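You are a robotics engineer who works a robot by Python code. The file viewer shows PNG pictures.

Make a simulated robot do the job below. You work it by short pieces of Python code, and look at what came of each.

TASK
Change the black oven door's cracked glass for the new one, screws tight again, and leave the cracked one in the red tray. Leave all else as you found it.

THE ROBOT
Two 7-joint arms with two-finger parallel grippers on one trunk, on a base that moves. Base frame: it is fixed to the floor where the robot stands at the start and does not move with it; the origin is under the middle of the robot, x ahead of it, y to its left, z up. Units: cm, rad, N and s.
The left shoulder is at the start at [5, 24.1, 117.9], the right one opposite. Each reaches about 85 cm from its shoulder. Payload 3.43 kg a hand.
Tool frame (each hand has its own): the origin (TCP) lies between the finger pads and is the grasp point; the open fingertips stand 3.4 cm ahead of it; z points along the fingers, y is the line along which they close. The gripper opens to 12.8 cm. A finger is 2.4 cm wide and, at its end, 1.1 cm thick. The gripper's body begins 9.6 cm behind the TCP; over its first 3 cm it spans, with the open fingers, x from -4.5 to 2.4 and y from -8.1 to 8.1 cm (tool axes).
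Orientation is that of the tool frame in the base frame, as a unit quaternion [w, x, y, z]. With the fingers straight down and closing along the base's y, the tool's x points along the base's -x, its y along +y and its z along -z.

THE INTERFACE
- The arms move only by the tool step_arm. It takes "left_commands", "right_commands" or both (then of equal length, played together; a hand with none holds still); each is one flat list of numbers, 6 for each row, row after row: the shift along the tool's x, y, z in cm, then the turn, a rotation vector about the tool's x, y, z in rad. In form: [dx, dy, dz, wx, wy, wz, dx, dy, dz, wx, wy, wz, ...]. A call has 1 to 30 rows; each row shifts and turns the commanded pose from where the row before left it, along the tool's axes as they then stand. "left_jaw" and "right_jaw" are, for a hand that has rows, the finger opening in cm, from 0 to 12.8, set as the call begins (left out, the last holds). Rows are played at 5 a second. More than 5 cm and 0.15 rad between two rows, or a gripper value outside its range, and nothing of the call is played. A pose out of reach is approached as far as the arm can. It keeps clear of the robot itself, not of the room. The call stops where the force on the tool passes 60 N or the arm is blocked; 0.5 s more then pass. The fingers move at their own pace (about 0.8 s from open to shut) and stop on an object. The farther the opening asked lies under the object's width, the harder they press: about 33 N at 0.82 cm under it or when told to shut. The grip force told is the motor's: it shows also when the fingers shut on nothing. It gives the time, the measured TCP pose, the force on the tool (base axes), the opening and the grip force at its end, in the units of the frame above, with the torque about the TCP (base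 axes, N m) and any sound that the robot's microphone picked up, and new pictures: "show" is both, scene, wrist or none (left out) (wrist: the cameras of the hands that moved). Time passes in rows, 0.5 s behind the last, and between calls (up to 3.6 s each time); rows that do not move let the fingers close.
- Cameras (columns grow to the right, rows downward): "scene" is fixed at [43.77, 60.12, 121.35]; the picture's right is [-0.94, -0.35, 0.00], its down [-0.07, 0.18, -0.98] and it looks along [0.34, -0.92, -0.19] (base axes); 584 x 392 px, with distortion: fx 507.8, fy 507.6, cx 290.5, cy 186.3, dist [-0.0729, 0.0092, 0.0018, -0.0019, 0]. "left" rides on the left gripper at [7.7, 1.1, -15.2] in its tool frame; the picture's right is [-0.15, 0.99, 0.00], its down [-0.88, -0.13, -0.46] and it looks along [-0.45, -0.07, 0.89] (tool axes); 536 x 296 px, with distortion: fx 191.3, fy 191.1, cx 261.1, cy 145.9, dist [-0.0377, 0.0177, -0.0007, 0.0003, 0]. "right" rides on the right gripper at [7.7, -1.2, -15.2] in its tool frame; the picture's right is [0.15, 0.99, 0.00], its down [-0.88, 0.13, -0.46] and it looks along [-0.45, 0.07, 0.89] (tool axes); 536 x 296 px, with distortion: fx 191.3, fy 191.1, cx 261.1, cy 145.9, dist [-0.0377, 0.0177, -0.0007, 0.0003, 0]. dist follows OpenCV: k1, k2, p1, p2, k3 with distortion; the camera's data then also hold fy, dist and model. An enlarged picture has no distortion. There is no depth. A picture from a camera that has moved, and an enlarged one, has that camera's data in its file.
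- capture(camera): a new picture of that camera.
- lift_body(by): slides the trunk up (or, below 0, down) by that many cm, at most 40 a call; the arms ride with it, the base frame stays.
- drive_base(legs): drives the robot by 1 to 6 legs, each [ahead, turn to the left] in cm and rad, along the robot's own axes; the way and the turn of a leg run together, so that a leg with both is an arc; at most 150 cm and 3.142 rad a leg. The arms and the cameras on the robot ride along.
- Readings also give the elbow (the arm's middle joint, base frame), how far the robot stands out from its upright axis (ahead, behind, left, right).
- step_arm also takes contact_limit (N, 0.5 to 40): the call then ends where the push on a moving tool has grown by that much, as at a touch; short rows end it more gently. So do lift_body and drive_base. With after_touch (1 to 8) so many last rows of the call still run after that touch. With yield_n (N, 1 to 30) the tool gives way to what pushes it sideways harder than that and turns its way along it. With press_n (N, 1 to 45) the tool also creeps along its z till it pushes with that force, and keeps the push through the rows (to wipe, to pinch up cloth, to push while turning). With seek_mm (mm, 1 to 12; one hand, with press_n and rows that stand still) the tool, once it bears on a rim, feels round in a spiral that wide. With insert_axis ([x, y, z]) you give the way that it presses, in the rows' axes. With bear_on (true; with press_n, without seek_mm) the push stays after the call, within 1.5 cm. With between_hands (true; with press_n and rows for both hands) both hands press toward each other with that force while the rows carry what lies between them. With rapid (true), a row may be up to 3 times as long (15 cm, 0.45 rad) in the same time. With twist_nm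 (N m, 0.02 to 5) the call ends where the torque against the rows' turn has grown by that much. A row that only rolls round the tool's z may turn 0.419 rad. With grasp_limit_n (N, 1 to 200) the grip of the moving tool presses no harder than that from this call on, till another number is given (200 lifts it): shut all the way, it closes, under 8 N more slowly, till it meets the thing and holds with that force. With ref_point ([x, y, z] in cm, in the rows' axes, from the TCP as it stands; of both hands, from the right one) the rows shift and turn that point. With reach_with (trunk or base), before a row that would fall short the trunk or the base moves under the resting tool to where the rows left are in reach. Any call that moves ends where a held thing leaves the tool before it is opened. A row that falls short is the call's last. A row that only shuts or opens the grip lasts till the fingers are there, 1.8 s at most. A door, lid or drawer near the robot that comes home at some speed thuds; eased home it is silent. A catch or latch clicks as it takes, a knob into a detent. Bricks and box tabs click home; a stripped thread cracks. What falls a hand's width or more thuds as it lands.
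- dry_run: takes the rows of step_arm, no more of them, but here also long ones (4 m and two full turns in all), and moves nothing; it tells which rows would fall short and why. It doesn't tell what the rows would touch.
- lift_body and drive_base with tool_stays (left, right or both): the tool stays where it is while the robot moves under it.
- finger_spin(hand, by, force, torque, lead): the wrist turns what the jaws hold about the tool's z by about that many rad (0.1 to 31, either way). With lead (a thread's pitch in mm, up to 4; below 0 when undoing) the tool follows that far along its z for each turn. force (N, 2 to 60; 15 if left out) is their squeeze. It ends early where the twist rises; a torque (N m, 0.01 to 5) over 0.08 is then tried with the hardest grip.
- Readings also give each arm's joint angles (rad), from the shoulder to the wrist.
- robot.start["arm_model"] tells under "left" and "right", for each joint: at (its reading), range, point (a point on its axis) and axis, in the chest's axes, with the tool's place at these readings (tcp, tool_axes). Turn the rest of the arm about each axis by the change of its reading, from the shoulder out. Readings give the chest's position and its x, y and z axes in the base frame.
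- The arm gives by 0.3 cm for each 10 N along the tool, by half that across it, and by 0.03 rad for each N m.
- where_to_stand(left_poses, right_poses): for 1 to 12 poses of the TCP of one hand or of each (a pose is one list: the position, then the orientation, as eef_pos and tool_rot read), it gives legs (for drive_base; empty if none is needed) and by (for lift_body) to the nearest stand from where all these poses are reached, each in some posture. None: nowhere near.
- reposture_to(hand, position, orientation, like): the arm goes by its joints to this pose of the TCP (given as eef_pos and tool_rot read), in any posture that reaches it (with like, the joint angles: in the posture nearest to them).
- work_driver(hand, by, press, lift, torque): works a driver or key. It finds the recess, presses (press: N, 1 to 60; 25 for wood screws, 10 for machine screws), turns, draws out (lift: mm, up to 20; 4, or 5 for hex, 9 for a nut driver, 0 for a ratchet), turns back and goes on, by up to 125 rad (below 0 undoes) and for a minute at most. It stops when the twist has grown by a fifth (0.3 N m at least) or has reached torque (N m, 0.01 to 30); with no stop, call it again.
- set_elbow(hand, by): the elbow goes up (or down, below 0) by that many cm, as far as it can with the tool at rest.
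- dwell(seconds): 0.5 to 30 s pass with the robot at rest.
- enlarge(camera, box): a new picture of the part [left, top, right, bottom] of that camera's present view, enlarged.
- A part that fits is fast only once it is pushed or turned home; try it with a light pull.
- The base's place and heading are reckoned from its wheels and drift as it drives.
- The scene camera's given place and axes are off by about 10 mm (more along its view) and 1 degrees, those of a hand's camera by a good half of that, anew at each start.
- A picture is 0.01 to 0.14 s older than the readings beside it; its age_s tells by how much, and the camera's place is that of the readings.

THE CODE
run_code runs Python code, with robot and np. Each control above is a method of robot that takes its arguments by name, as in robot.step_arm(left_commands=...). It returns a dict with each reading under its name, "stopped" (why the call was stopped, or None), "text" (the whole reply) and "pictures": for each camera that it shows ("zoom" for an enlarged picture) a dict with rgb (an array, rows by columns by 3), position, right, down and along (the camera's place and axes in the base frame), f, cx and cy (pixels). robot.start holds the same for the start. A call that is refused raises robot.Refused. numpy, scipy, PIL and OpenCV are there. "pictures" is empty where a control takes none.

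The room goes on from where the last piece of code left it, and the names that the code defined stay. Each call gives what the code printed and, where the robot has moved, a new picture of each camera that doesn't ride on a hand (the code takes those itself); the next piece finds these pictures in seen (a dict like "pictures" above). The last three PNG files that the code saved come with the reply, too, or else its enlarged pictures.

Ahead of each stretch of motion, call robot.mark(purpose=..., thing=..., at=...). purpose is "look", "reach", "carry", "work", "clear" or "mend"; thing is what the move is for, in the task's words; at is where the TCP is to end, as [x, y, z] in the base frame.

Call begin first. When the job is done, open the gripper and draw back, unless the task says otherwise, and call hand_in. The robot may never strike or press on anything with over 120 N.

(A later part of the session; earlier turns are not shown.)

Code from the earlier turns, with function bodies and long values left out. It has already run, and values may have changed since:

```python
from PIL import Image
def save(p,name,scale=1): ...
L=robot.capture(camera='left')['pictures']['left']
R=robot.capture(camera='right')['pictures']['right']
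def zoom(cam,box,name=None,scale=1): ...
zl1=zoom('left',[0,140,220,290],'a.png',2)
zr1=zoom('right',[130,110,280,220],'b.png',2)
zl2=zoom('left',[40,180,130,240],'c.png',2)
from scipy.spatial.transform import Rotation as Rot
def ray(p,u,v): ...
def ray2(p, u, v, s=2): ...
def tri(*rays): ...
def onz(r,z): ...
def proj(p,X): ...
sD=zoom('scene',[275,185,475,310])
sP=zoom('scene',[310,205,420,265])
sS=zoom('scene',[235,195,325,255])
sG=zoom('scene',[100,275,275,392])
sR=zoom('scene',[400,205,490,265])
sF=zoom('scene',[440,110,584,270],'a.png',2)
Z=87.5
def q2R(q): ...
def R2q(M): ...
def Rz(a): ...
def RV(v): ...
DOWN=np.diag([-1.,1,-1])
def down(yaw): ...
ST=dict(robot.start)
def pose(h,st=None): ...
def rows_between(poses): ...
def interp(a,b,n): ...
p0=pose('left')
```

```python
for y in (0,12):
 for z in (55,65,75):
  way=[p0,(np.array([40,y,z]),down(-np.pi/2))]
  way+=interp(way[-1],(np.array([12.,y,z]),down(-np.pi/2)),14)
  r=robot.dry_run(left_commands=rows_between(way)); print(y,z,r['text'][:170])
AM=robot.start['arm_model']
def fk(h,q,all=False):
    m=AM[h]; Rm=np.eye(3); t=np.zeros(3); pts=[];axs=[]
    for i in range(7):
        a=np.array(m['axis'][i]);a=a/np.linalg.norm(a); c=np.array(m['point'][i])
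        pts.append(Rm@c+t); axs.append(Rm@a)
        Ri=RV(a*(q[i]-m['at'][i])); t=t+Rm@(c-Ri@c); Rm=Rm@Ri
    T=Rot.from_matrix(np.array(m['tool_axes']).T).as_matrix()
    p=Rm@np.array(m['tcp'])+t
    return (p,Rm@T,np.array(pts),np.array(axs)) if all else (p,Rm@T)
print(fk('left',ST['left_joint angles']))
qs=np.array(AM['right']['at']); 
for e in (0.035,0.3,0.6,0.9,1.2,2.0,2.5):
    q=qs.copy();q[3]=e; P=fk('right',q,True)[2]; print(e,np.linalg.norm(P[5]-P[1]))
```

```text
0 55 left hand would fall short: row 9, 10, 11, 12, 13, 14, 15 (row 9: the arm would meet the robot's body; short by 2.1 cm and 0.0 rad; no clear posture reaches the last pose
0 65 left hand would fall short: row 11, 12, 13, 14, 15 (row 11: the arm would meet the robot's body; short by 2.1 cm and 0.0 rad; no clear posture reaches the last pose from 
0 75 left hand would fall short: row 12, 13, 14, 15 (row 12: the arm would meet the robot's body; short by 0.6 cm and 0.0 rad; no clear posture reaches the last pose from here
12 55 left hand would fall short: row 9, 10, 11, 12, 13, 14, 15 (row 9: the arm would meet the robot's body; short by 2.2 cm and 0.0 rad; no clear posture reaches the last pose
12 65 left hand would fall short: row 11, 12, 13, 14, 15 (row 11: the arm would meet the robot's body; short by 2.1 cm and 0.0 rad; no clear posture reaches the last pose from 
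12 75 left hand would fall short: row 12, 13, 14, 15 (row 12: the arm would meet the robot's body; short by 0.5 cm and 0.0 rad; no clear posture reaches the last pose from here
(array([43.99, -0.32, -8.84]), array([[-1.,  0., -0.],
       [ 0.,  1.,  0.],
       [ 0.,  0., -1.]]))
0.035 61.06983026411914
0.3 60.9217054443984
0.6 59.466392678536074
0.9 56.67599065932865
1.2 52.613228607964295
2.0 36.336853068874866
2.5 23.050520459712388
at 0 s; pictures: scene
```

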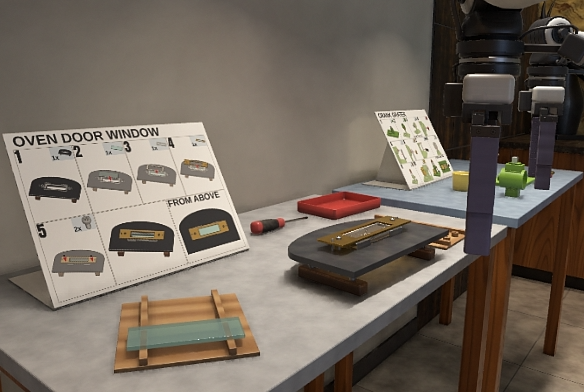

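```python
from scipy.optimize import least_squares
CAL={'scene':np.zeros(6),'left':np.zeros(6),'right':np.zeros(6)}
def fix(p,c):
    """picture dict with camera error c (shift in cm along right/down/along, rotvec in camera axes) applied"""
    if isinstance(c,str): c=CAL[c]
    M=np.array([p['right'],p['down'],p['along']],float).T
    U,_,Vt=np.linalg.svd(M); M=U@Vt
    q={k:v for k,v in p.items() if k!='rgb'}
    q['position']=np.array(p['position'])+M@c[:3]; M2=M@RV(c[3:])
    q['right'],q['down'],q['along']=M2.T
    return q
def px(u,v,s=2): return np.array([(u+.5)/s-.5,(v+.5)/s-.5])
def bundle(obs,known={},cams=('scene','left','right'),extra=None,prior=None,verbose=True,init={}):
    names=sorted({o[0] for o in obs}-set(known))
    X0=[]
    for n in names:
        rs=[ray(fix(o[2],o[1]),*o[3]) for o in obs if o[0]==n]
        X0.append(init[n] if n in init else tri(*rs)[0])
    pr={'scene':np.array([1,1,1.5,.017,.017,.017]),'left':np.array([.4,.4,.6,.008,.008,.008]),'right':np.array([.4,.4,.6,.008,.008,.008])}
    if prior: pr.update(prior)
    def un(x):
        C=dict(CAL); C.update({c:x[6*i:6*i+6] for i,c in enumerate(cams)}); P=dict(known); P.update({n:x[6*len(cams)+3*i:6*len(cams)+3*i+3] for i,n in enumerate(names)}); return C,P
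    def res(x,det=False):
        C,P=un(x); r=[]
        for o in obs:
            f=fix(o[2],C[o[1]]); e=(proj(f,P[o[0]])-o[3])/f['f']*np.linalg.norm(P[o[0]]-f['position'])
            if det: print('  ',o[0],o[1],e*10,'mm')
            r+=list(e/(o[4] if len(o)>4 else 0.06))
        for c in cams: r+=list(C[c]/pr[c])
        if extra: r+=list(extra(P,C))
        return np.array(r)
    s=least_squares(res,np.concatenate([CAL[c] for c in cams]+X0),loss='soft_l1')
    if verbose: res(s.x,True)
    C,P=un(s.x); return C,P
obs0=[('screwR','scene',sP,px(872,215)),('screwR','left',zl2,px(402,339)),
('pinR','scene',sP,px(920,196)),('pinR','left',zl2,px(309,326)),
('plNR','scene',sP,px(1072,237)),('plNR','left',zl2,px(251,208)),
('plFR','scene',sP,px(815,186)),('plFR','left',zl2,px(318,398)),
('doorNR','scene',sR,px(628,323)),('doorNR','left',zl1,px(176,105),.1),('doorNR','right',zr1,px(694,366),.1),
('doorNL','scene',sD,px(458,528)),('doorNL','left',zl1,px(857,224),.1),
('b1','scene',sR,px(601,409)),('b1','left',zl1,px(119,95),.1),('b1','right',zr1,px(482,295),.1),
('b2','scene',sR,px(707,351)),('b2','left',zl1,px(21,81),.1),
('restC','scene',sR,px(598,556)),('restC','left',zl1,px(222,69),.1),('restC','right',zr1,px(618,290),.1),
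('trayC','scene',sD,px(342,169),.2),('trayC','left',zl1,px(268,457),.2),
('tabC','scene',sF,px(694,566),.2),('tabC','right',R,px(153,167),.2),
('fL','scene',sF,px(543,701),.15),('fR','scene',sF,px(868,389),.15),('fR2','scene',sF,px(799,329),.2)]
kn0={'fL':np.array([43.92,7.28,105.68]),'fR':np.array([33.44,-36.44,105.27]),'fR2':np.array([34.64,-50.34,105.27])}
C,P0=bundle(obs0,kn0)
for k in C: print(k,C[k][:3],np.degrees(C[k][3:]))
for k in P0: print(k,P0[k])
```

```text
screwR scene [0.08 0.1 ] mm
   screwR left [0.   0.08] mm
   pinR scene [0.17 0.21] mm
   pinR left [0.01 0.17] mm
   plNR scene [-0.28 -0.31] mm
   plNR left [-0.01 -0.28] mm
   plFR scene [-0.02 -0.03] mm
   plFR left [-0.   -0.02] mm
   doorNR scene [-0.1  -0.22] mm
   doorNR left [ 0.14 -0.67] mm
   doorNR right [-0.2   0.23] mm
   doorNL scene [0.05 0.05] mm
   doorNL left [0.01 0.18] mm
   b1 scene [0.12 0.02] mm
   b1 left [0.09 0.17] mm
   b1 right [-0.08  0.03] mm
   b2 scene [0.28 0.2 ] mm
   b2 left [0.01 0.66] mm
   restC scene [-0.37 -0.03] mm
   restC left [-0.29 -0.43] mm
   restC right [ 0.3  -0.18] mm
   trayC scene [0.05 0.09] mm
   trayC left [0.   0.06] mm
   tabC scene [-0.17 -0.1 ] mm
   tabC right [ 0.05 -0.16] mm
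   fL scene [ 0.17 -0.06] mm
   fR scene [-0.08  0.14] mm
   fR2 scene [ 0.26 -0.33] mm
scene [-0.33 -0.55  0.65] [ 0.2  -0.54 -0.44]
left [-0.05 -0.31 -0.22] [ 0.01 -0.16 -0.03]
right [ 0.03  0.04 -0.09] [-0.02  0.05  0.1 ]
fL [ 43.92   7.28 105.68]
fR [ 33.44 -36.44 105.27]
fR2 [ 34.64 -50.34 105.27]
b1 [ 50.14 -55.92  89.6 ]
b2 [ 48.58 -60.87  89.51]
doorNL [ 61.79 -15.21  93.7 ]
doorNR [ 49.37 -46.82  93.65]
pinR [ 59.91 -44.71  95.95]
plFR [ 62.33 -46.58  95.52]
plNR [ 56.94 -44.48  95.51]
restC [ 49.81 -50.58  88.5 ]
screwR [ 60.58 -43.01  95.91]
tabC [ 36.25 -77.89  87.91]
trayC [ 79.46 -65.74  91.1 ]
at 0 s; pictures: none, as the robot has not moved
```

```python
CAL.update(C)
def S(p,u,v,cam='scene',s=2): return ray(fix(p,cam),*px(u,v,s))
Z=87.9
lay={}
for n,p,uv,z in [('g1',sG,(200,351),Z+2.1),('g2',sG,(924,272),Z+2.1),('g3',sG,(968,385),Z+2.1),('g4',sG,(189,478),Z+2.1),
   ('butt',sS,(262,432),Z+1.5),('neck',sS,(645,352),Z+1.5),('tip',sS,(946,294),Z+1.5),
   ('t1',sD,(342,169),91.1),('t2',sD,(130,122),91.1),('t3',sD,(398,65),91.1),('t4',sD,(608,99),91.1),
   ('screwL',sP,(301,407),95.91),('screwR',sP,(872,215),95.91),('pinL',sP,(236,429),95.95),('pl1',sP,(70,431),95.51),('pl2',sP,(345,500),95.51),('pl3',sP,(1072,237),95.51),('pl4',sP,(815,186),95.51),
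   ('rail',sD,(575,199),89.6)]:
    lay[n]=onz(S(p,*uv),z)
lay.update({k:P0[k] for k in ('b1','b2','doorNL','doorNR','tabC','restC')})
sc0=robot.start['pictures']['scene']
for n,uv in [('sheetL',(56,309)),('sheetR',(250,248)),('edge1',(247,392)),('edge2',(440,266))]: lay[n]=onz(S(sc0,*uv,s=1),Z)
lay['sheetTopR']=None; del lay['sheetTopR']
TH=np.radians(-18.0); 
def T(p): return (Rz(-TH)@np.array([p[0],p[1],p[2] if len(p)>2 else 0]))
for n in lay: print(n,lay[n],T(lay[n]))
print(np.linalg.norm(lay['g1']-lay['g2']),np.linalg.norm(lay['g2']-lay['g3']),np.linalg.norm(lay['screwL']-lay['screwR']),np.linalg.norm(lay['pl1']-lay['pl2']),np.linalg.norm(lay['pl3']-lay['pl4']),np.linalg.norm(lay['pl3']-lay['pl2']))
```

```text
g1 [87.44  7.81 90.  ] [80.75 34.45 90.  ]
g2 [75.15 -1.06 90.  ] [71.8  22.22 90.  ]
g3 [71.96  3.33 90.  ] [67.41 25.4  90.  ]
g4 [84.21 12.21 90.  ] [76.32 37.63 90.  ]
butt [ 93.67 -47.04  89.4 ] [103.62 -15.79  89.4 ]
neck [ 89.26 -55.05  89.4 ] [101.9  -24.78  89.4 ]
tip [ 85.35 -61.54  89.4 ] [100.19 -32.16  89.4 ]
t1 [ 79.48 -65.78  91.1 ] [ 95.92 -38.    91.1 ]
t2 [ 91.82 -71.46  91.1 ] [109.41 -39.59  91.1 ]
t3 [ 83.38 -90.3   91.1 ] [107.2  -60.12  91.1 ]
t4 [ 71.19 -85.8   91.1 ] [ 94.22 -59.6   91.1 ]
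screwL [ 67.43 -25.98  95.91] [72.15 -3.87 95.91]
screwR [ 60.59 -43.04  95.91] [ 70.93 -22.21  95.91]
pinL [ 68.06 -24.17  95.95] [72.2  -1.96 95.95]
pl1 [ 71.06 -24.42  95.51] [75.13 -1.27 95.51]
pl2 [ 65.67 -22.36  95.51] [69.36 -0.97 95.51]
pl3 [ 56.9  -44.36  95.51] [ 67.82 -24.6   95.51]
pl4 [ 62.33 -46.59  95.51] [ 73.68 -25.05  95.51]
rail [ 69.64 -70.2   89.6 ] [ 87.92 -45.24  89.6 ]
b1 [ 50.14 -55.92  89.6 ] [ 64.96 -37.69  89.6 ]
b2 [ 48.58 -60.87  89.51] [ 65.01 -42.88  89.51]
doorNL [ 61.79 -15.21  93.7 ] [63.46  4.63 93.7 ]
doorNR [ 49.37 -46.82  93.65] [ 61.42 -29.27  93.65]
tabC [ 36.25 -77.89  87.91] [ 58.54 -62.88  87.91]
restC [ 49.81 -50.58  88.5 ] [ 63.   -32.71  88.5 ]
sheetL [104.97   3.58  87.9 ] [98.72 35.85 87.9 ]
sheetR [ 90.19 -36.76  87.9 ] [97.14 -7.09 87.9 ]
edge1 [67.33 12.48 87.9 ] [60.18 32.67 87.9 ]
edge2 [ 50.23 -39.92  87.9 ] [ 60.1  -22.44  87.9 ]
15.153079249046616 5.423330263536324 18.378318953701015 5.77730114312334 5.873240468279883 23.679227663146822
at 0 s; pictures: none, as the robot has not moved
```

```python
def ik(h,p,Rm,q0,iters=150):
    lim=np.array(AM[h]['range']); q=np.array(q0,float)
    for it in range(iters):
        pp,RR,P,A=fk(h,q,True)
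        e=np.r_[(p-pp)/30,Rot.from_matrix(Rm@RR.T).as_rotvec()]
        if np.linalg.norm(e)<1e-4: break
        J=np.r_[np.cross(A,pp-P).T/30,A.T]
        W=np.ones(7)
        for k in range(2):
            Jw=J*W; dq=W*(Jw.T@np.linalg.solve(Jw@Jw.T+1e-3*np.eye(6),e))
            bad=((q<=lim[:,0]+.051)&(dq<0))|((q>=lim[:,1]-.051)&(dq>0)); W[bad]=0
        q=np.clip(q+dq*min(1,.3/(np.abs(dq).max()+1e-9)),lim[:,0]+.05,lim[:,1]-.05)
    return q,np.linalg.norm(e[:3])*30,np.linalg.norm(e[3:])
def chk(h,name,pt,Rt,stand,zc=120,q0=None):
    B=Rz(np.radians(stand[2])); p=B.T@(np.array(pt,float)-[stand[0],stand[1],zc]); Rm=B.T@Rt
    q0=AM[h]['at'] if q0 is None else q0
    # walk there from the start posture
    a=fk(h,q0); q=np.array(q0)
    for w in interp(a,(p,Rm),8): q,e,er=ik(h,w[0],w[1],q,40)
    print(h,name,'err %.2f %.3f'%(e,er),q,'elbow',fk(h,q,True)[2][3]); return q
st=(34.5,-11,0); d2r=np.radians
for sg in (-1,1):
  print('camera toward','+v' if sg<0 else '-v')
  Y=sg*90
  q=chk('right','screwR',(70.9,-22.2,99),down(d2r(Y-4)),st)
  chk('right','screwL',(72.1,-3.9,99),down(d2r(Y-4)),st,q0=q)
  chk('right','b1',(65,-37.7,93),down(d2r(Y)),st,123,q0=q)
  chk('right','b2',(65,-42.9,93),down(d2r(Y)),st,123,q0=q)
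  chk('right','drv',(101.5,-24,92.3),RV([0,-d2r(11),0])@down(d2r(Y-13)),st,118,q0=q)
  chk('right','tray',(100,-48,92),RV([0,-d2r(8),0])@down(d2r(Y-3)),st,118,q0=q)
  chk('right','glass',(74.1,29.9,93),down(d2r(Y-36)),(34.5,-11,45),118,q0=q)
  q=chk('left','screwL',(72.1,-3.9,111),down(d2r(Y)),st,121)
  chk('left','screwR',(70.9,-22.2,111),down(d2r(Y)),st,121,q0=q)
p0=pose('right')
for ang in (-45,-70):
 for z in (72,):
  a=d2r(ang); dv=np.array([np.cos(a),np.sin(a),0])
  way=[p0,(dv*44+[0,0,z],down(a-np.pi/2))]
  way+=interp(way[-1],(dv*16+[0,0,z],down(a-np.pi/2)),14)
  r=robot.dry_run(right_commands=rows_between(way)); print(ang,z,r['text'][:200])
```

```text
camera toward +v
right screwR err 1.07 0.027 [-1.1   2.52  1.16  2.13 -1.31  1.25 -0.12] elbow [ 28.72 -40.79  11.14]
right screwL err 12.89 0.293 [-1.1   2.52  1.24  2.18 -1.3   1.03 -0.04] elbow [ 28.69 -40.74  11.28]
right b1 err 0.00 0.000 [-1.1   2.    0.77  2.38 -1.7   1.18 -0.38] elbow [ 18.4  -51.65   5.22]
right b2 err 0.00 0.000 [-1.09  1.77  0.8   2.34 -1.72  1.29 -0.62] elbow [ 12.3  -54.23   2.21]
right drv err 11.33 0.222 [-1.1   2.52  0.88  1.59 -1.34  0.83 -0.52] elbow [ 28.79 -41.03  10.63]
right tray err 4.24 0.090 [-1.1   2.52  0.56  1.17 -0.92  0.91 -1.31] elbow [ 28.73 -41.41  10.14]
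right glass err 14.99 0.319 [-1.1   2.52  1.03  1.83 -1.28  0.93  0.9 ] elbow [ 28.77 -40.89  10.9 ]
left screwL err 0.00 0.000 [ 1.88  0.47 -1.47  1.88  1.91 -1.71 -0.12] elbow [32.16 36.3   8.89]
left screwR err 0.00 0.000 [ 1.91 -0.12 -1.49  1.4   1.9  -1.66 -0.02] elbow [33.79 18.58 10.27]
camera toward -v
right screwR err 2.98 0.143 [-1.1   2.52  1.18  2.3  -1.46  1.24 -2.95] elbow [ 28.72 -40.77  11.17]
right screwL err 12.58 0.433 [-1.1   2.52  1.28  2.29 -1.42  1.03 -2.95] elbow [ 28.67 -40.72  11.34]
right b1 err 1.72 0.171 [-0.76  2.52  0.17  2.46 -2.03  0.61 -2.95] elbow [ 23.83 -41.99  17.05]
right b2 err 2.41 0.166 [-0.65  2.52 -0.12  2.46 -2.24  0.43 -2.95] elbow [ 21.71 -42.47  18.68]
right drv err 11.28 0.400 [-1.1   2.52  0.8   1.85 -1.91  0.72 -2.95] elbow [ 28.79 -41.11  10.5 ]
right tray err 6.53 0.515 [-0.94  2.52  0.11  1.68 -2.25  0.11 -2.95] elbow [ 26.63 -42.09  13.19]
right glass err 14.99 0.319 [-1.1   2.52  1.03  1.83 -1.28  0.93 -2.24] elbow [ 28.77 -40.89  10.89]
left screwL err 0.00 0.000 [ 2.22  0.44 -1.86  1.88  2.14 -1.42  2.88] elbow [28.32 35.48 17.1 ]
left screwR err 0.00 0.000 [ 2.23 -0.15 -1.85  1.4   2.3  -1.37  2.95] elbow [29.29 17.64 18.25]
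-45 72 right hand would fall short: row 1, 2, 3, 4, 5, 6, 7, 8, 9, 10, 11, 12, 13, 14, 15 (row 1: joint 1, 2 at its end (1 is at the shoulder); short by 2.1 cm and 0.122 rad; no clear posture reaches the las
-70 72 right hand would fall short: row 9, 10, 11, 12, 13, 14, 15 (row 9: joint 4, 5 at its end (1 is at the shoulder); short by 0.8 cm and 0.0 rad; no clear posture reaches the last pose from here; it does
at 0 s; pictures: scene
```

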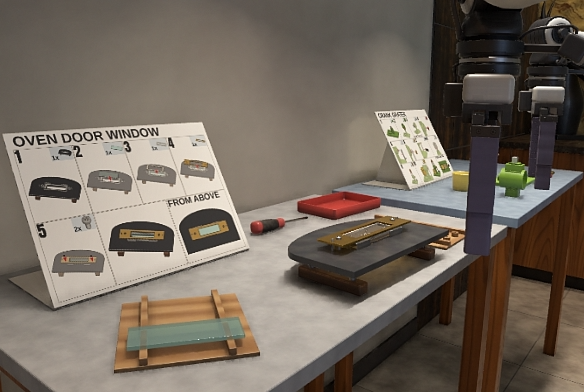

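```python
rng=np.random.default_rng(0)
def multi(h,pt,Rt,stand,zc=120,n=40):
    B=Rz(np.radians(stand[2])); p=B.T@(np.array(pt,float)-[stand[0],stand[1],zc]); Rm=B.T@Rt
    lim=np.array(AM[h]['range']); out=[]
    for i in range(n):
        q,e,er=ik(h,p,Rm,rng.uniform(lim[:,0],lim[:,1]),80)
        if e<.05 and er<.005: out.append((np.min(np.minimum(q-lim[:,0],lim[:,1]-q)),q))
    out.sort(key=lambda x:-x[0]); return out
for m,q in multi('right',(71.5,-13,99),down(d2r(-94)),st)[:8]: print(round(m,2),q,fk('right',q,True)[2][3])
```

```text
0.62 [ 1.84  0.3  -1.77  1.89 -1.35  1.38  0.04] [ 34.16 -31.48   7.79]
0.53 [ 2.11  0.21 -2.04  1.89 -1.13  1.12 -0.05] [ 31.85 -28.96  14.86]
0.32 [ 1.53  0.31 -1.45  1.89 -1.57  1.69  0.07] [ 35.09 -31.8   -0.86]
0.3 [ 2.32  0.08 -2.26  1.89 -0.87  0.9  -0.22] [ 28.65 -24.96  20.12]
0.21 [ 1.43  0.3  -1.34  1.89 -1.64  1.79  0.07] [ 34.97 -31.29  -3.9 ]
0.15 [ 1.37  0.28 -1.28  1.89 -1.69  1.85  0.06] [ 34.81 -30.85  -5.56]
0.07 [ 1.28  0.25 -1.19  1.89 -1.75  1.94  0.05] [ 34.45 -30.06  -7.89]
0.06 [ 1.27  0.25 -1.18  1.89 -1.76  1.95  0.05] [ 34.4  -29.94  -8.19]
at 0 s; pictures: none, as the robot has not moved
```

```python
qR=np.array([1.84,0.3,-1.77,1.89,-1.35,1.38,0.04]); Y=-90
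chk('right','screwR',(70.9,-22.2,99),down(d2r(Y-4)),st,q0=qR)
chk('right','screwL',(72.1,-3.9,99),down(d2r(Y-4)),st,q0=qR)
chk('right','b1',(65,-37.7,93),down(d2r(Y)),st,123,q0=qR)
chk('right','b2',(65,-42.9,93),down(d2r(Y)),st,123,q0=qR)
chk('right','b1',(65,-37.7,93),down(d2r(Y)),st,118,q0=qR)
chk('right','drv',(101.5,-24,92.3),RV([0,-d2r(11),0])@down(d2r(Y-13)),st,118,q0=qR)
chk('right','tray',(100,-48,92),RV([0,-d2r(8),0])@down(d2r(Y-3)),st,118,q0=qR)
for hd in (35,40,45,50): chk('right','glass%d'%hd,(74.1,29.9,93),down(d2r(Y-36)),(34.5,-11,hd),118,q0=qR)
p0=pose('left')
for ang in (30,45,60):
 for z in (70,):
  a=d2r(ang); dv=np.array([np.cos(a),np.sin(a),0])
  way=[p0,(dv*50+[0,0,z],down(a-np.pi/2))]
  way+=interp(way[-1],(dv*22+[0,0,z],down(a-np.pi/2)),14)
  r=robot.dry_run(left_commands=rows_between(way)); print(ang,z,r['text'][:200])
```

```text
right screwR err 0.00 0.000 [ 1.87  0.61 -1.81  2.09 -1.38  1.4  -0.07] elbow [ 30.46 -40.27   7.47]
right screwL err 0.00 0.000 [ 1.82  0.01 -1.74  1.61 -1.33  1.4   0.05] elbow [ 35.16 -22.5    7.26]
right b1 err 0.00 0.000 [ 1.8   1.21 -2.09  2.38 -1.74  1.3  -0.4 ] elbow [ 17.48 -52.49   1.92]
right b2 err 0.00 0.000 [ 1.83  1.4  -2.1   2.34 -1.74  1.34 -0.62] elbow [ 11.88 -54.4    0.75]
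right b1 err 0.00 0.000 [ 1.89  1.24 -1.98  2.41 -1.58  1.43 -0.43] elbow [ 16.36 -52.87   2.95]
right drv err 0.00 0.000 [ 1.61  0.15 -1.82  0.71 -1.46  1.28 -0.78] elbow [ 35.95 -26.7    0.83]
right tray err 0.00 0.000 [ 1.61  0.55 -1.82  0.7  -1.39  1.31 -1.39] elbow [ 32.38 -38.78   0.6 ]
right glass35 err 1.02 0.027 [ 1.54 -0.35 -1.57  0.5  -1.59  1.53  0.52] elbow [ 33.41 -11.57  -0.79]
right glass40 err 0.00 0.000 [ 1.64 -0.26 -1.87  0.56 -1.27  1.46  0.55] elbow [ 34.41 -14.2    1.37]
right glass45 err 0.00 0.000 [ 1.68 -0.07 -1.88  0.81 -1.27  1.42  0.68] elbow [ 35.68 -19.97   2.65]
right glass50 err 0.00 0.000 [ 1.71  0.09 -1.9   0.99 -1.28  1.38  0.78] elbow [ 35.84 -25.04   3.59]
30 70 every row is in reach
45 70 left hand would fall short: row 15 (row 15: the arm would meet the robot's body; short by 2.1 cm and 0.0 rad; no clear posture reaches the last pose from here; it does with the base -10.0 cm ahead and
60 70 left hand would fall short: row 12, 13, 14, 15 (row 12: the arm would meet the robot's body; short by 0.6 cm and 0.0 rad; no clear posture reaches the last pose from here; it does with the base -10.0
at 0 s; pictures: scene
```

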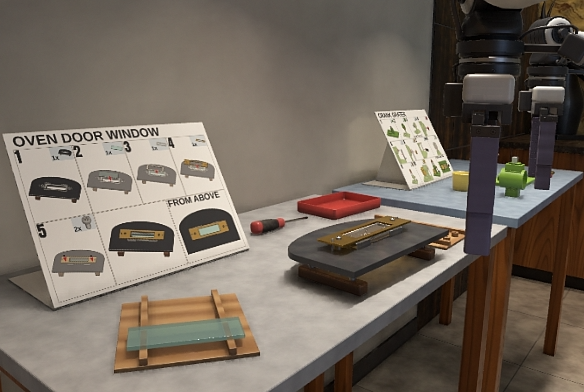

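```python
def B(u,v,z=0): return Rz(TH)@np.array([u,v,z],float)
def sim(legs,s):
    x,y,h=s
    for a,t in legs:
        for k in range(50):
            h+=t/100; x+=a/50*np.cos(h); y+=a/50*np.sin(h); h+=t/100
    return np.array([x,y,h])
tg=B(34.5,-11); s0=ST['robot x, y, heading']
sol=least_squares(lambda x: (sim([[0,x[0]],[x[1],0],[10,x[2]]],s0)-[tg[0],tg[1],TH])*[1,1,30],[-.6,20,.3]).x
legs=[[0,float(sol[0])],[float(sol[1]),0],[10,float(sol[2])]]; print(legs,tg)
def upd(r,show=True):
    for k,v in r.items():
        if k not in('pictures','text'): ST[k]=v
    if show: print(r['text'])
    return r
robot.mark(purpose='reach',thing='screwdriver',at=[float(x) for x in B(101.5,-24,92.5)])
r=upd(robot.drive_base(legs=legs))
L=robot.capture(camera='left')['pictures']['left']; save(L,'b.png',2)
R=robot.capture(camera='right')['pictures']['right']; save(R,'c.png',2)
```

```text
[[0, -0.6718050097989336], [26.245079319029827, 0], [10, 0.35564574443995595]] [ 29.41 -21.12   0.  ]
t: 5.1
left_eef_pos: [71.26, -35.15, 109.09]
left_tool_rot: [-0.001, 0.158, 0.987, 0.0]
left_ft_force: [0.6, -1.2, 0.7]
left_moment: [0.03, 0.01, -0.03]
left_width: 12.79
left_grip_force: 0.1
left_joint angles: [1.995, 0.178, -1.655, 1.449, 1.986, -1.616, 1.264]
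left_elbow: [69.79, -5.1, 130.54]
right_eef_pos: [47.83, -73.28, 108.51]
right_tool_rot: [-0.002, 0.157, 0.988, 0.0]
right_ft_force: [0.4, 0.2, 0.0]
right_moment: [0.0, -0.01, 0.0]
right_width: 12.8
right_grip_force: 0.0
right_joint angles: [-0.138, 1.684, 0.539, 1.95, -1.306, 1.894, -2.681]
right_elbow: [19.25, -75.29, 122.08]
trunk travel left (down, up): [-35.0, 5.1]
robot x, y, heading: [29.88, -21.08, -0.319]
stands out: [48.6, 28.0, 33.5, 61.0]
chest position: [29.62, -21.1, 117.85]
chest axes: [[0.9502, -0.3115, -0.0003], [0.3115, 0.9502, -0.0002], [0.0004, 0.0001, 1.0]]
at 5 s; pictures: scene, b.png, c.png
```

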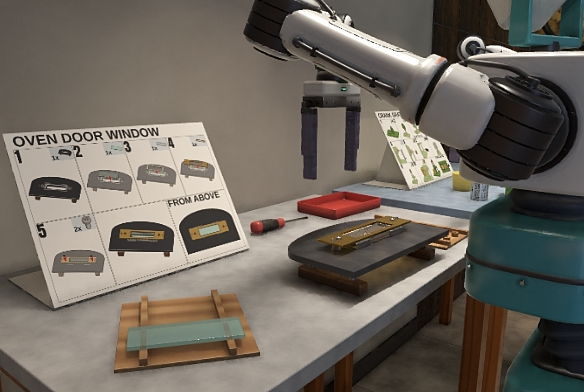

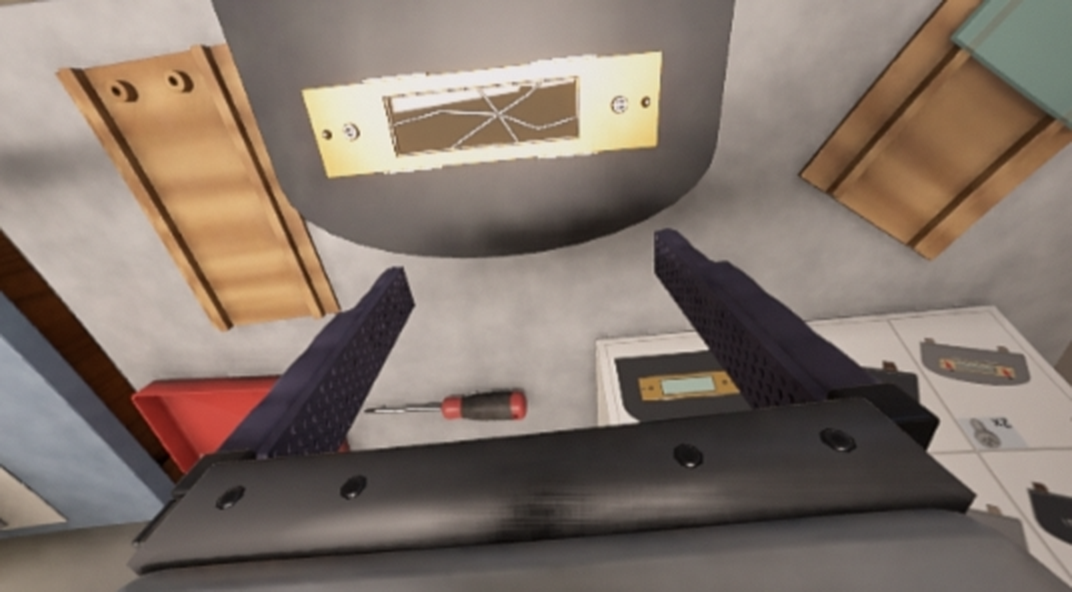

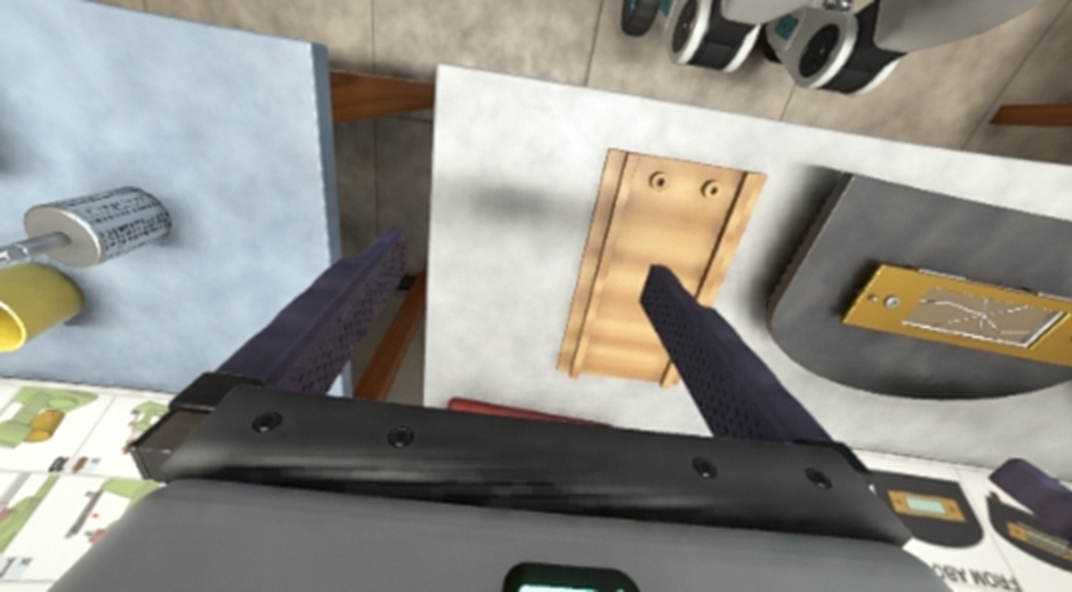

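```python
lA=zoom('left',[140,35,230,95],'a.png',2)
lB=zoom('left',[260,15,350,75],'b.png',2)
lS=zoom('left',[175,175,275,235],'c.png',2)
```

```text
at 5 s; pictures: a.png, b.png, c.png
```

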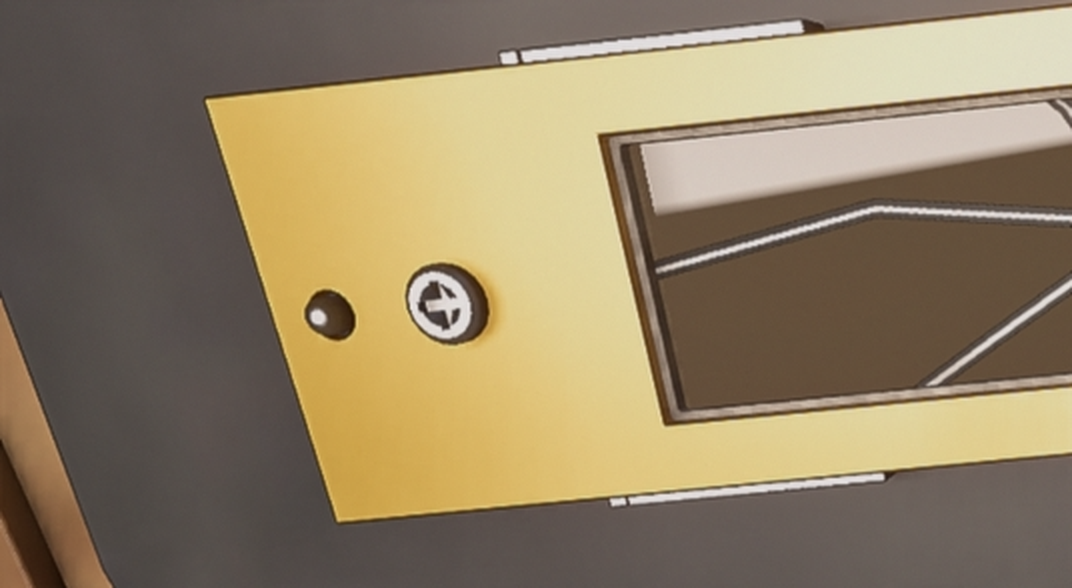

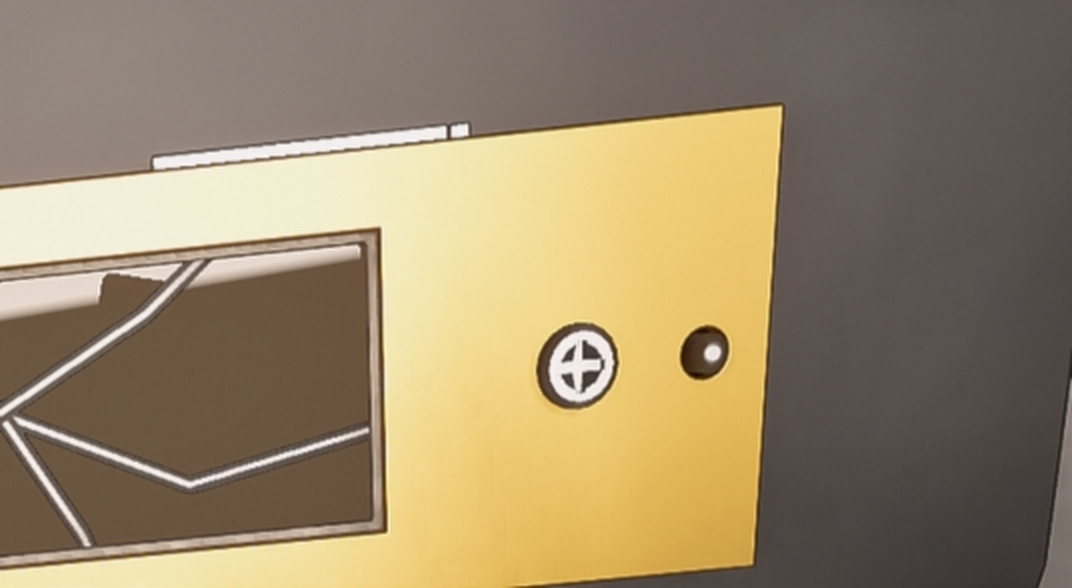

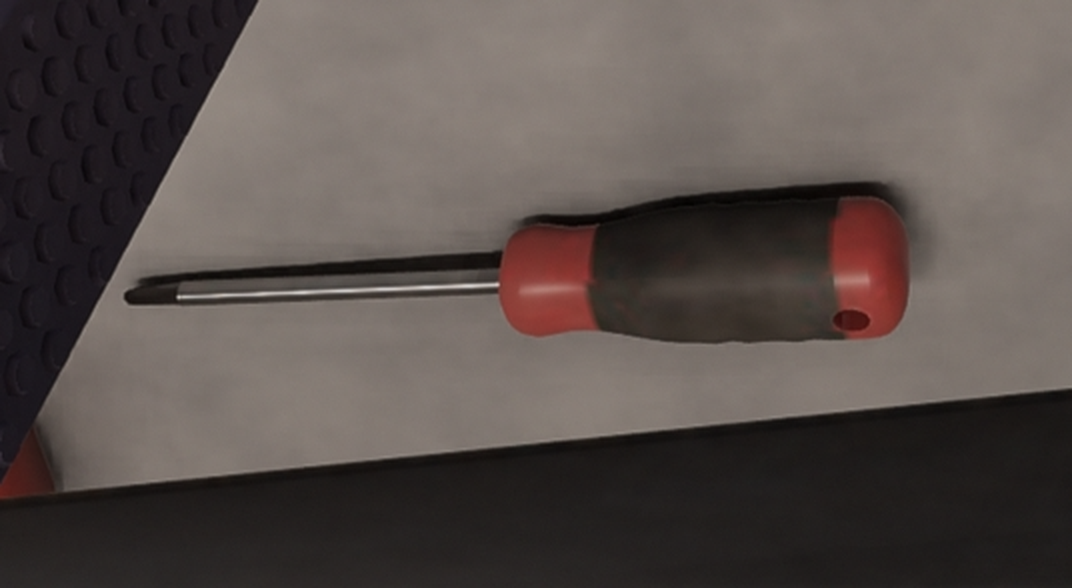

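```python
lR=zoom('left',[20,10,130,75],'a.png',2)
rR=zoom('right',[298,65,388,115],'b.png',2)
rA=zoom('right',[415,120,536,190],'c.png',2)
```

```text
at 5 s; pictures: a.png, b.png, c.png
```

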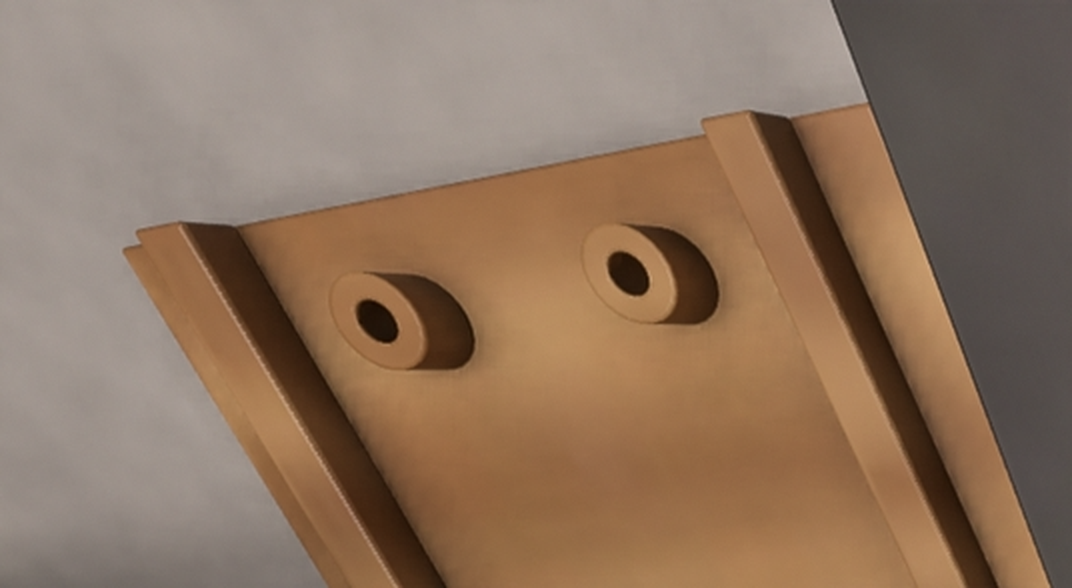

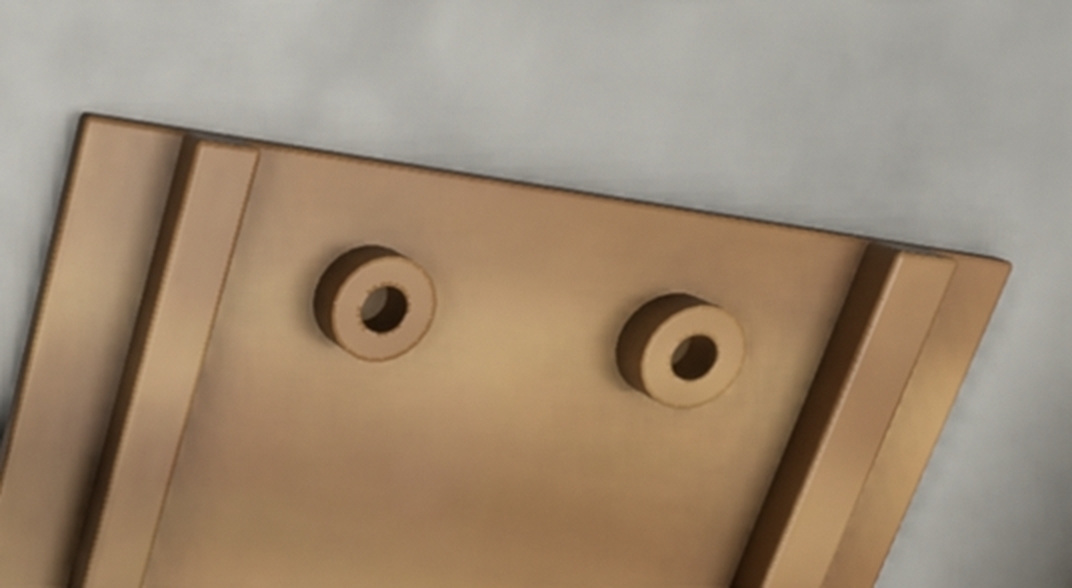

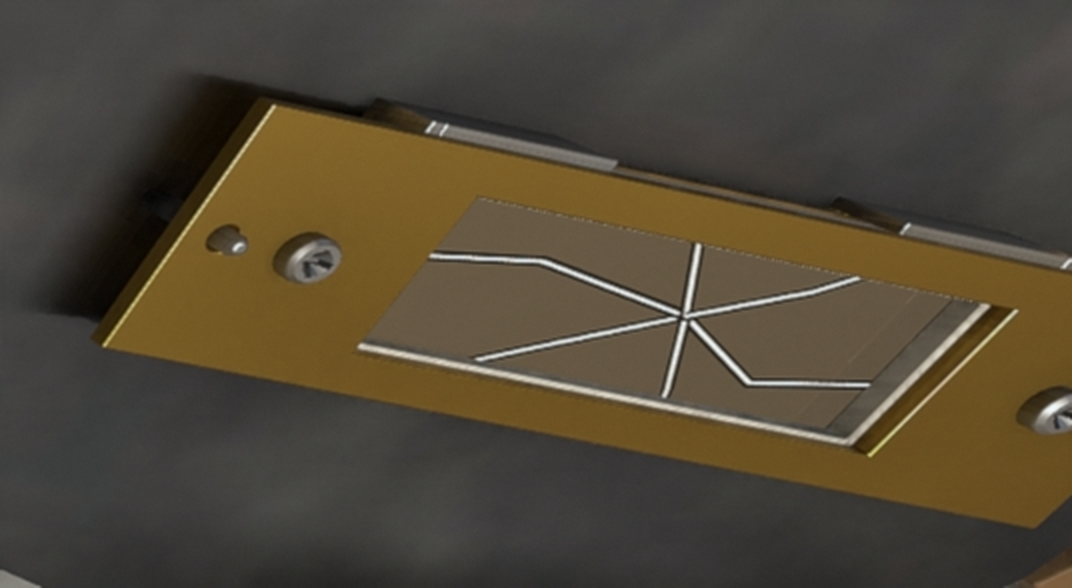

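```python
sF1=zoom('scene',[285,125,382,190],'a.png',2)
sP1=zoom('scene',[310,205,407,270],'b.png',2)
lE=zoom('left',[85,130,185,190],'c.png',2)
```

```text
at 5 s; pictures: a.png, b.png, c.png
```

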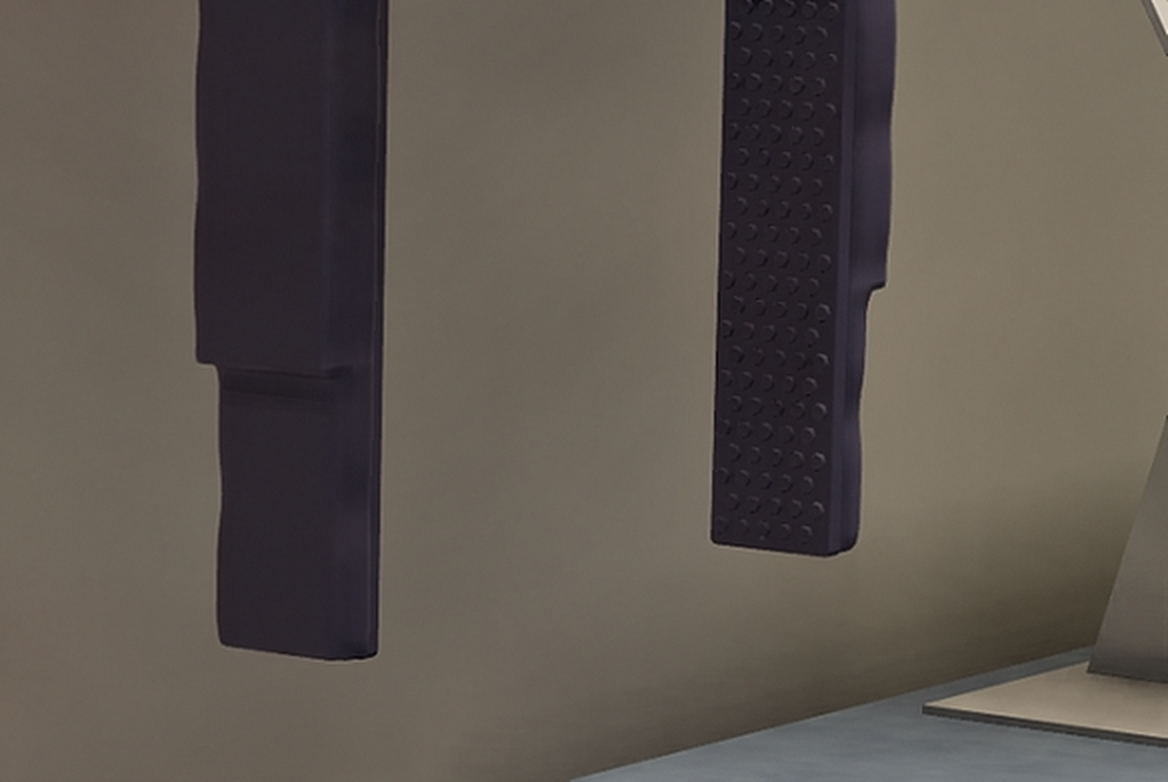

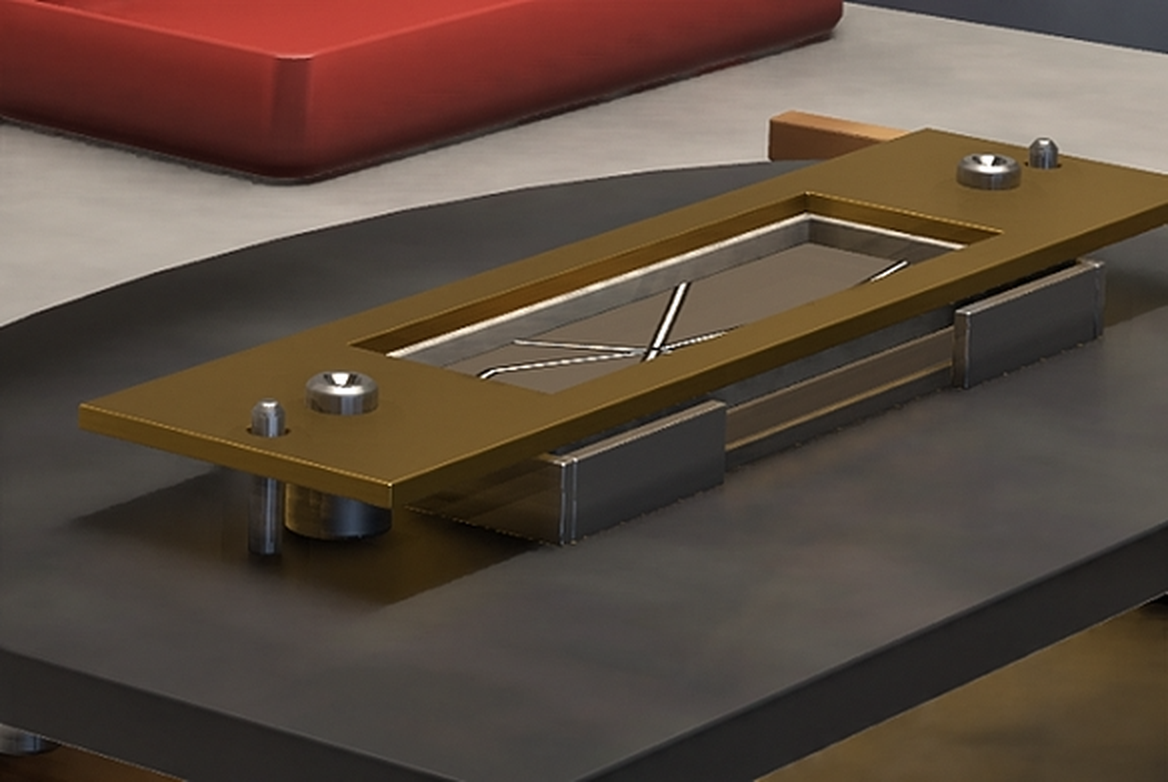

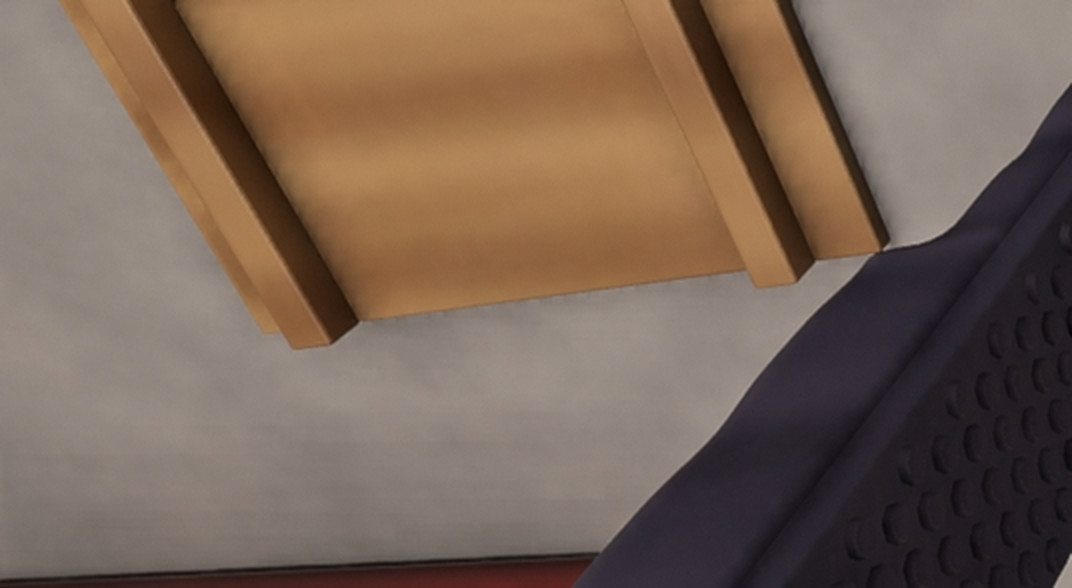

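```python
lF1=zoom('left',[165,120,255,170]); lF2=zoom('left',[295,100,385,150])
rF1=zoom('right',[155,100,245,150]); rF2=zoom('right',[285,120,375,170])
def tile(ps,name,s=2):
    ims=[np.array(Image.fromarray(p['rgb'].astype(np.uint8)).resize((p['rgb'].shape[1]*s,p['rgb'].shape[0]*s),Image.LANCZOS)) for p in ps]
    Image.fromarray(np.vstack(ims)).save(name)
def bright(p,g=.6):
    q=dict(p); q['rgb']=(255*(p['rgb']/255.)**g).astype(np.uint8); return q
tile([bright(lF1),bright(lF2)],'a.png'); tile([bright(rF1),bright(rF2)],'b.png'); print(lF1['rgb'].shape)
pl,Rl=pose('left'); pr_,Rr=pose('right')
for nm,p,pp,RR,sy in [('left',lF1,pl,Rl,-1),('left',lF2,pl,Rl,1),('right',rF1,pr_,Rr,-1),('right',rF2,pr_,Rr,1)]:
    print(nm,[ (proj(p,pp+RR@np.array([x,sy*6.4,3.4]))+.5)*2-.5 for x in (1.2,-1.2)])
```

```text
(294, 536, 3)
left [array([400.13,  97.67]), array([474.34, 331.6 ])]
left [array([315.86, 135.11]), array([315.78, 388.42])]
right [array([527.01, 141.74]), array([527.96, 393.2 ])]
right [array([430.82, 103.55]), array([358.58, 334.38])]
at 5 s; pictures: a.png, b.png
```

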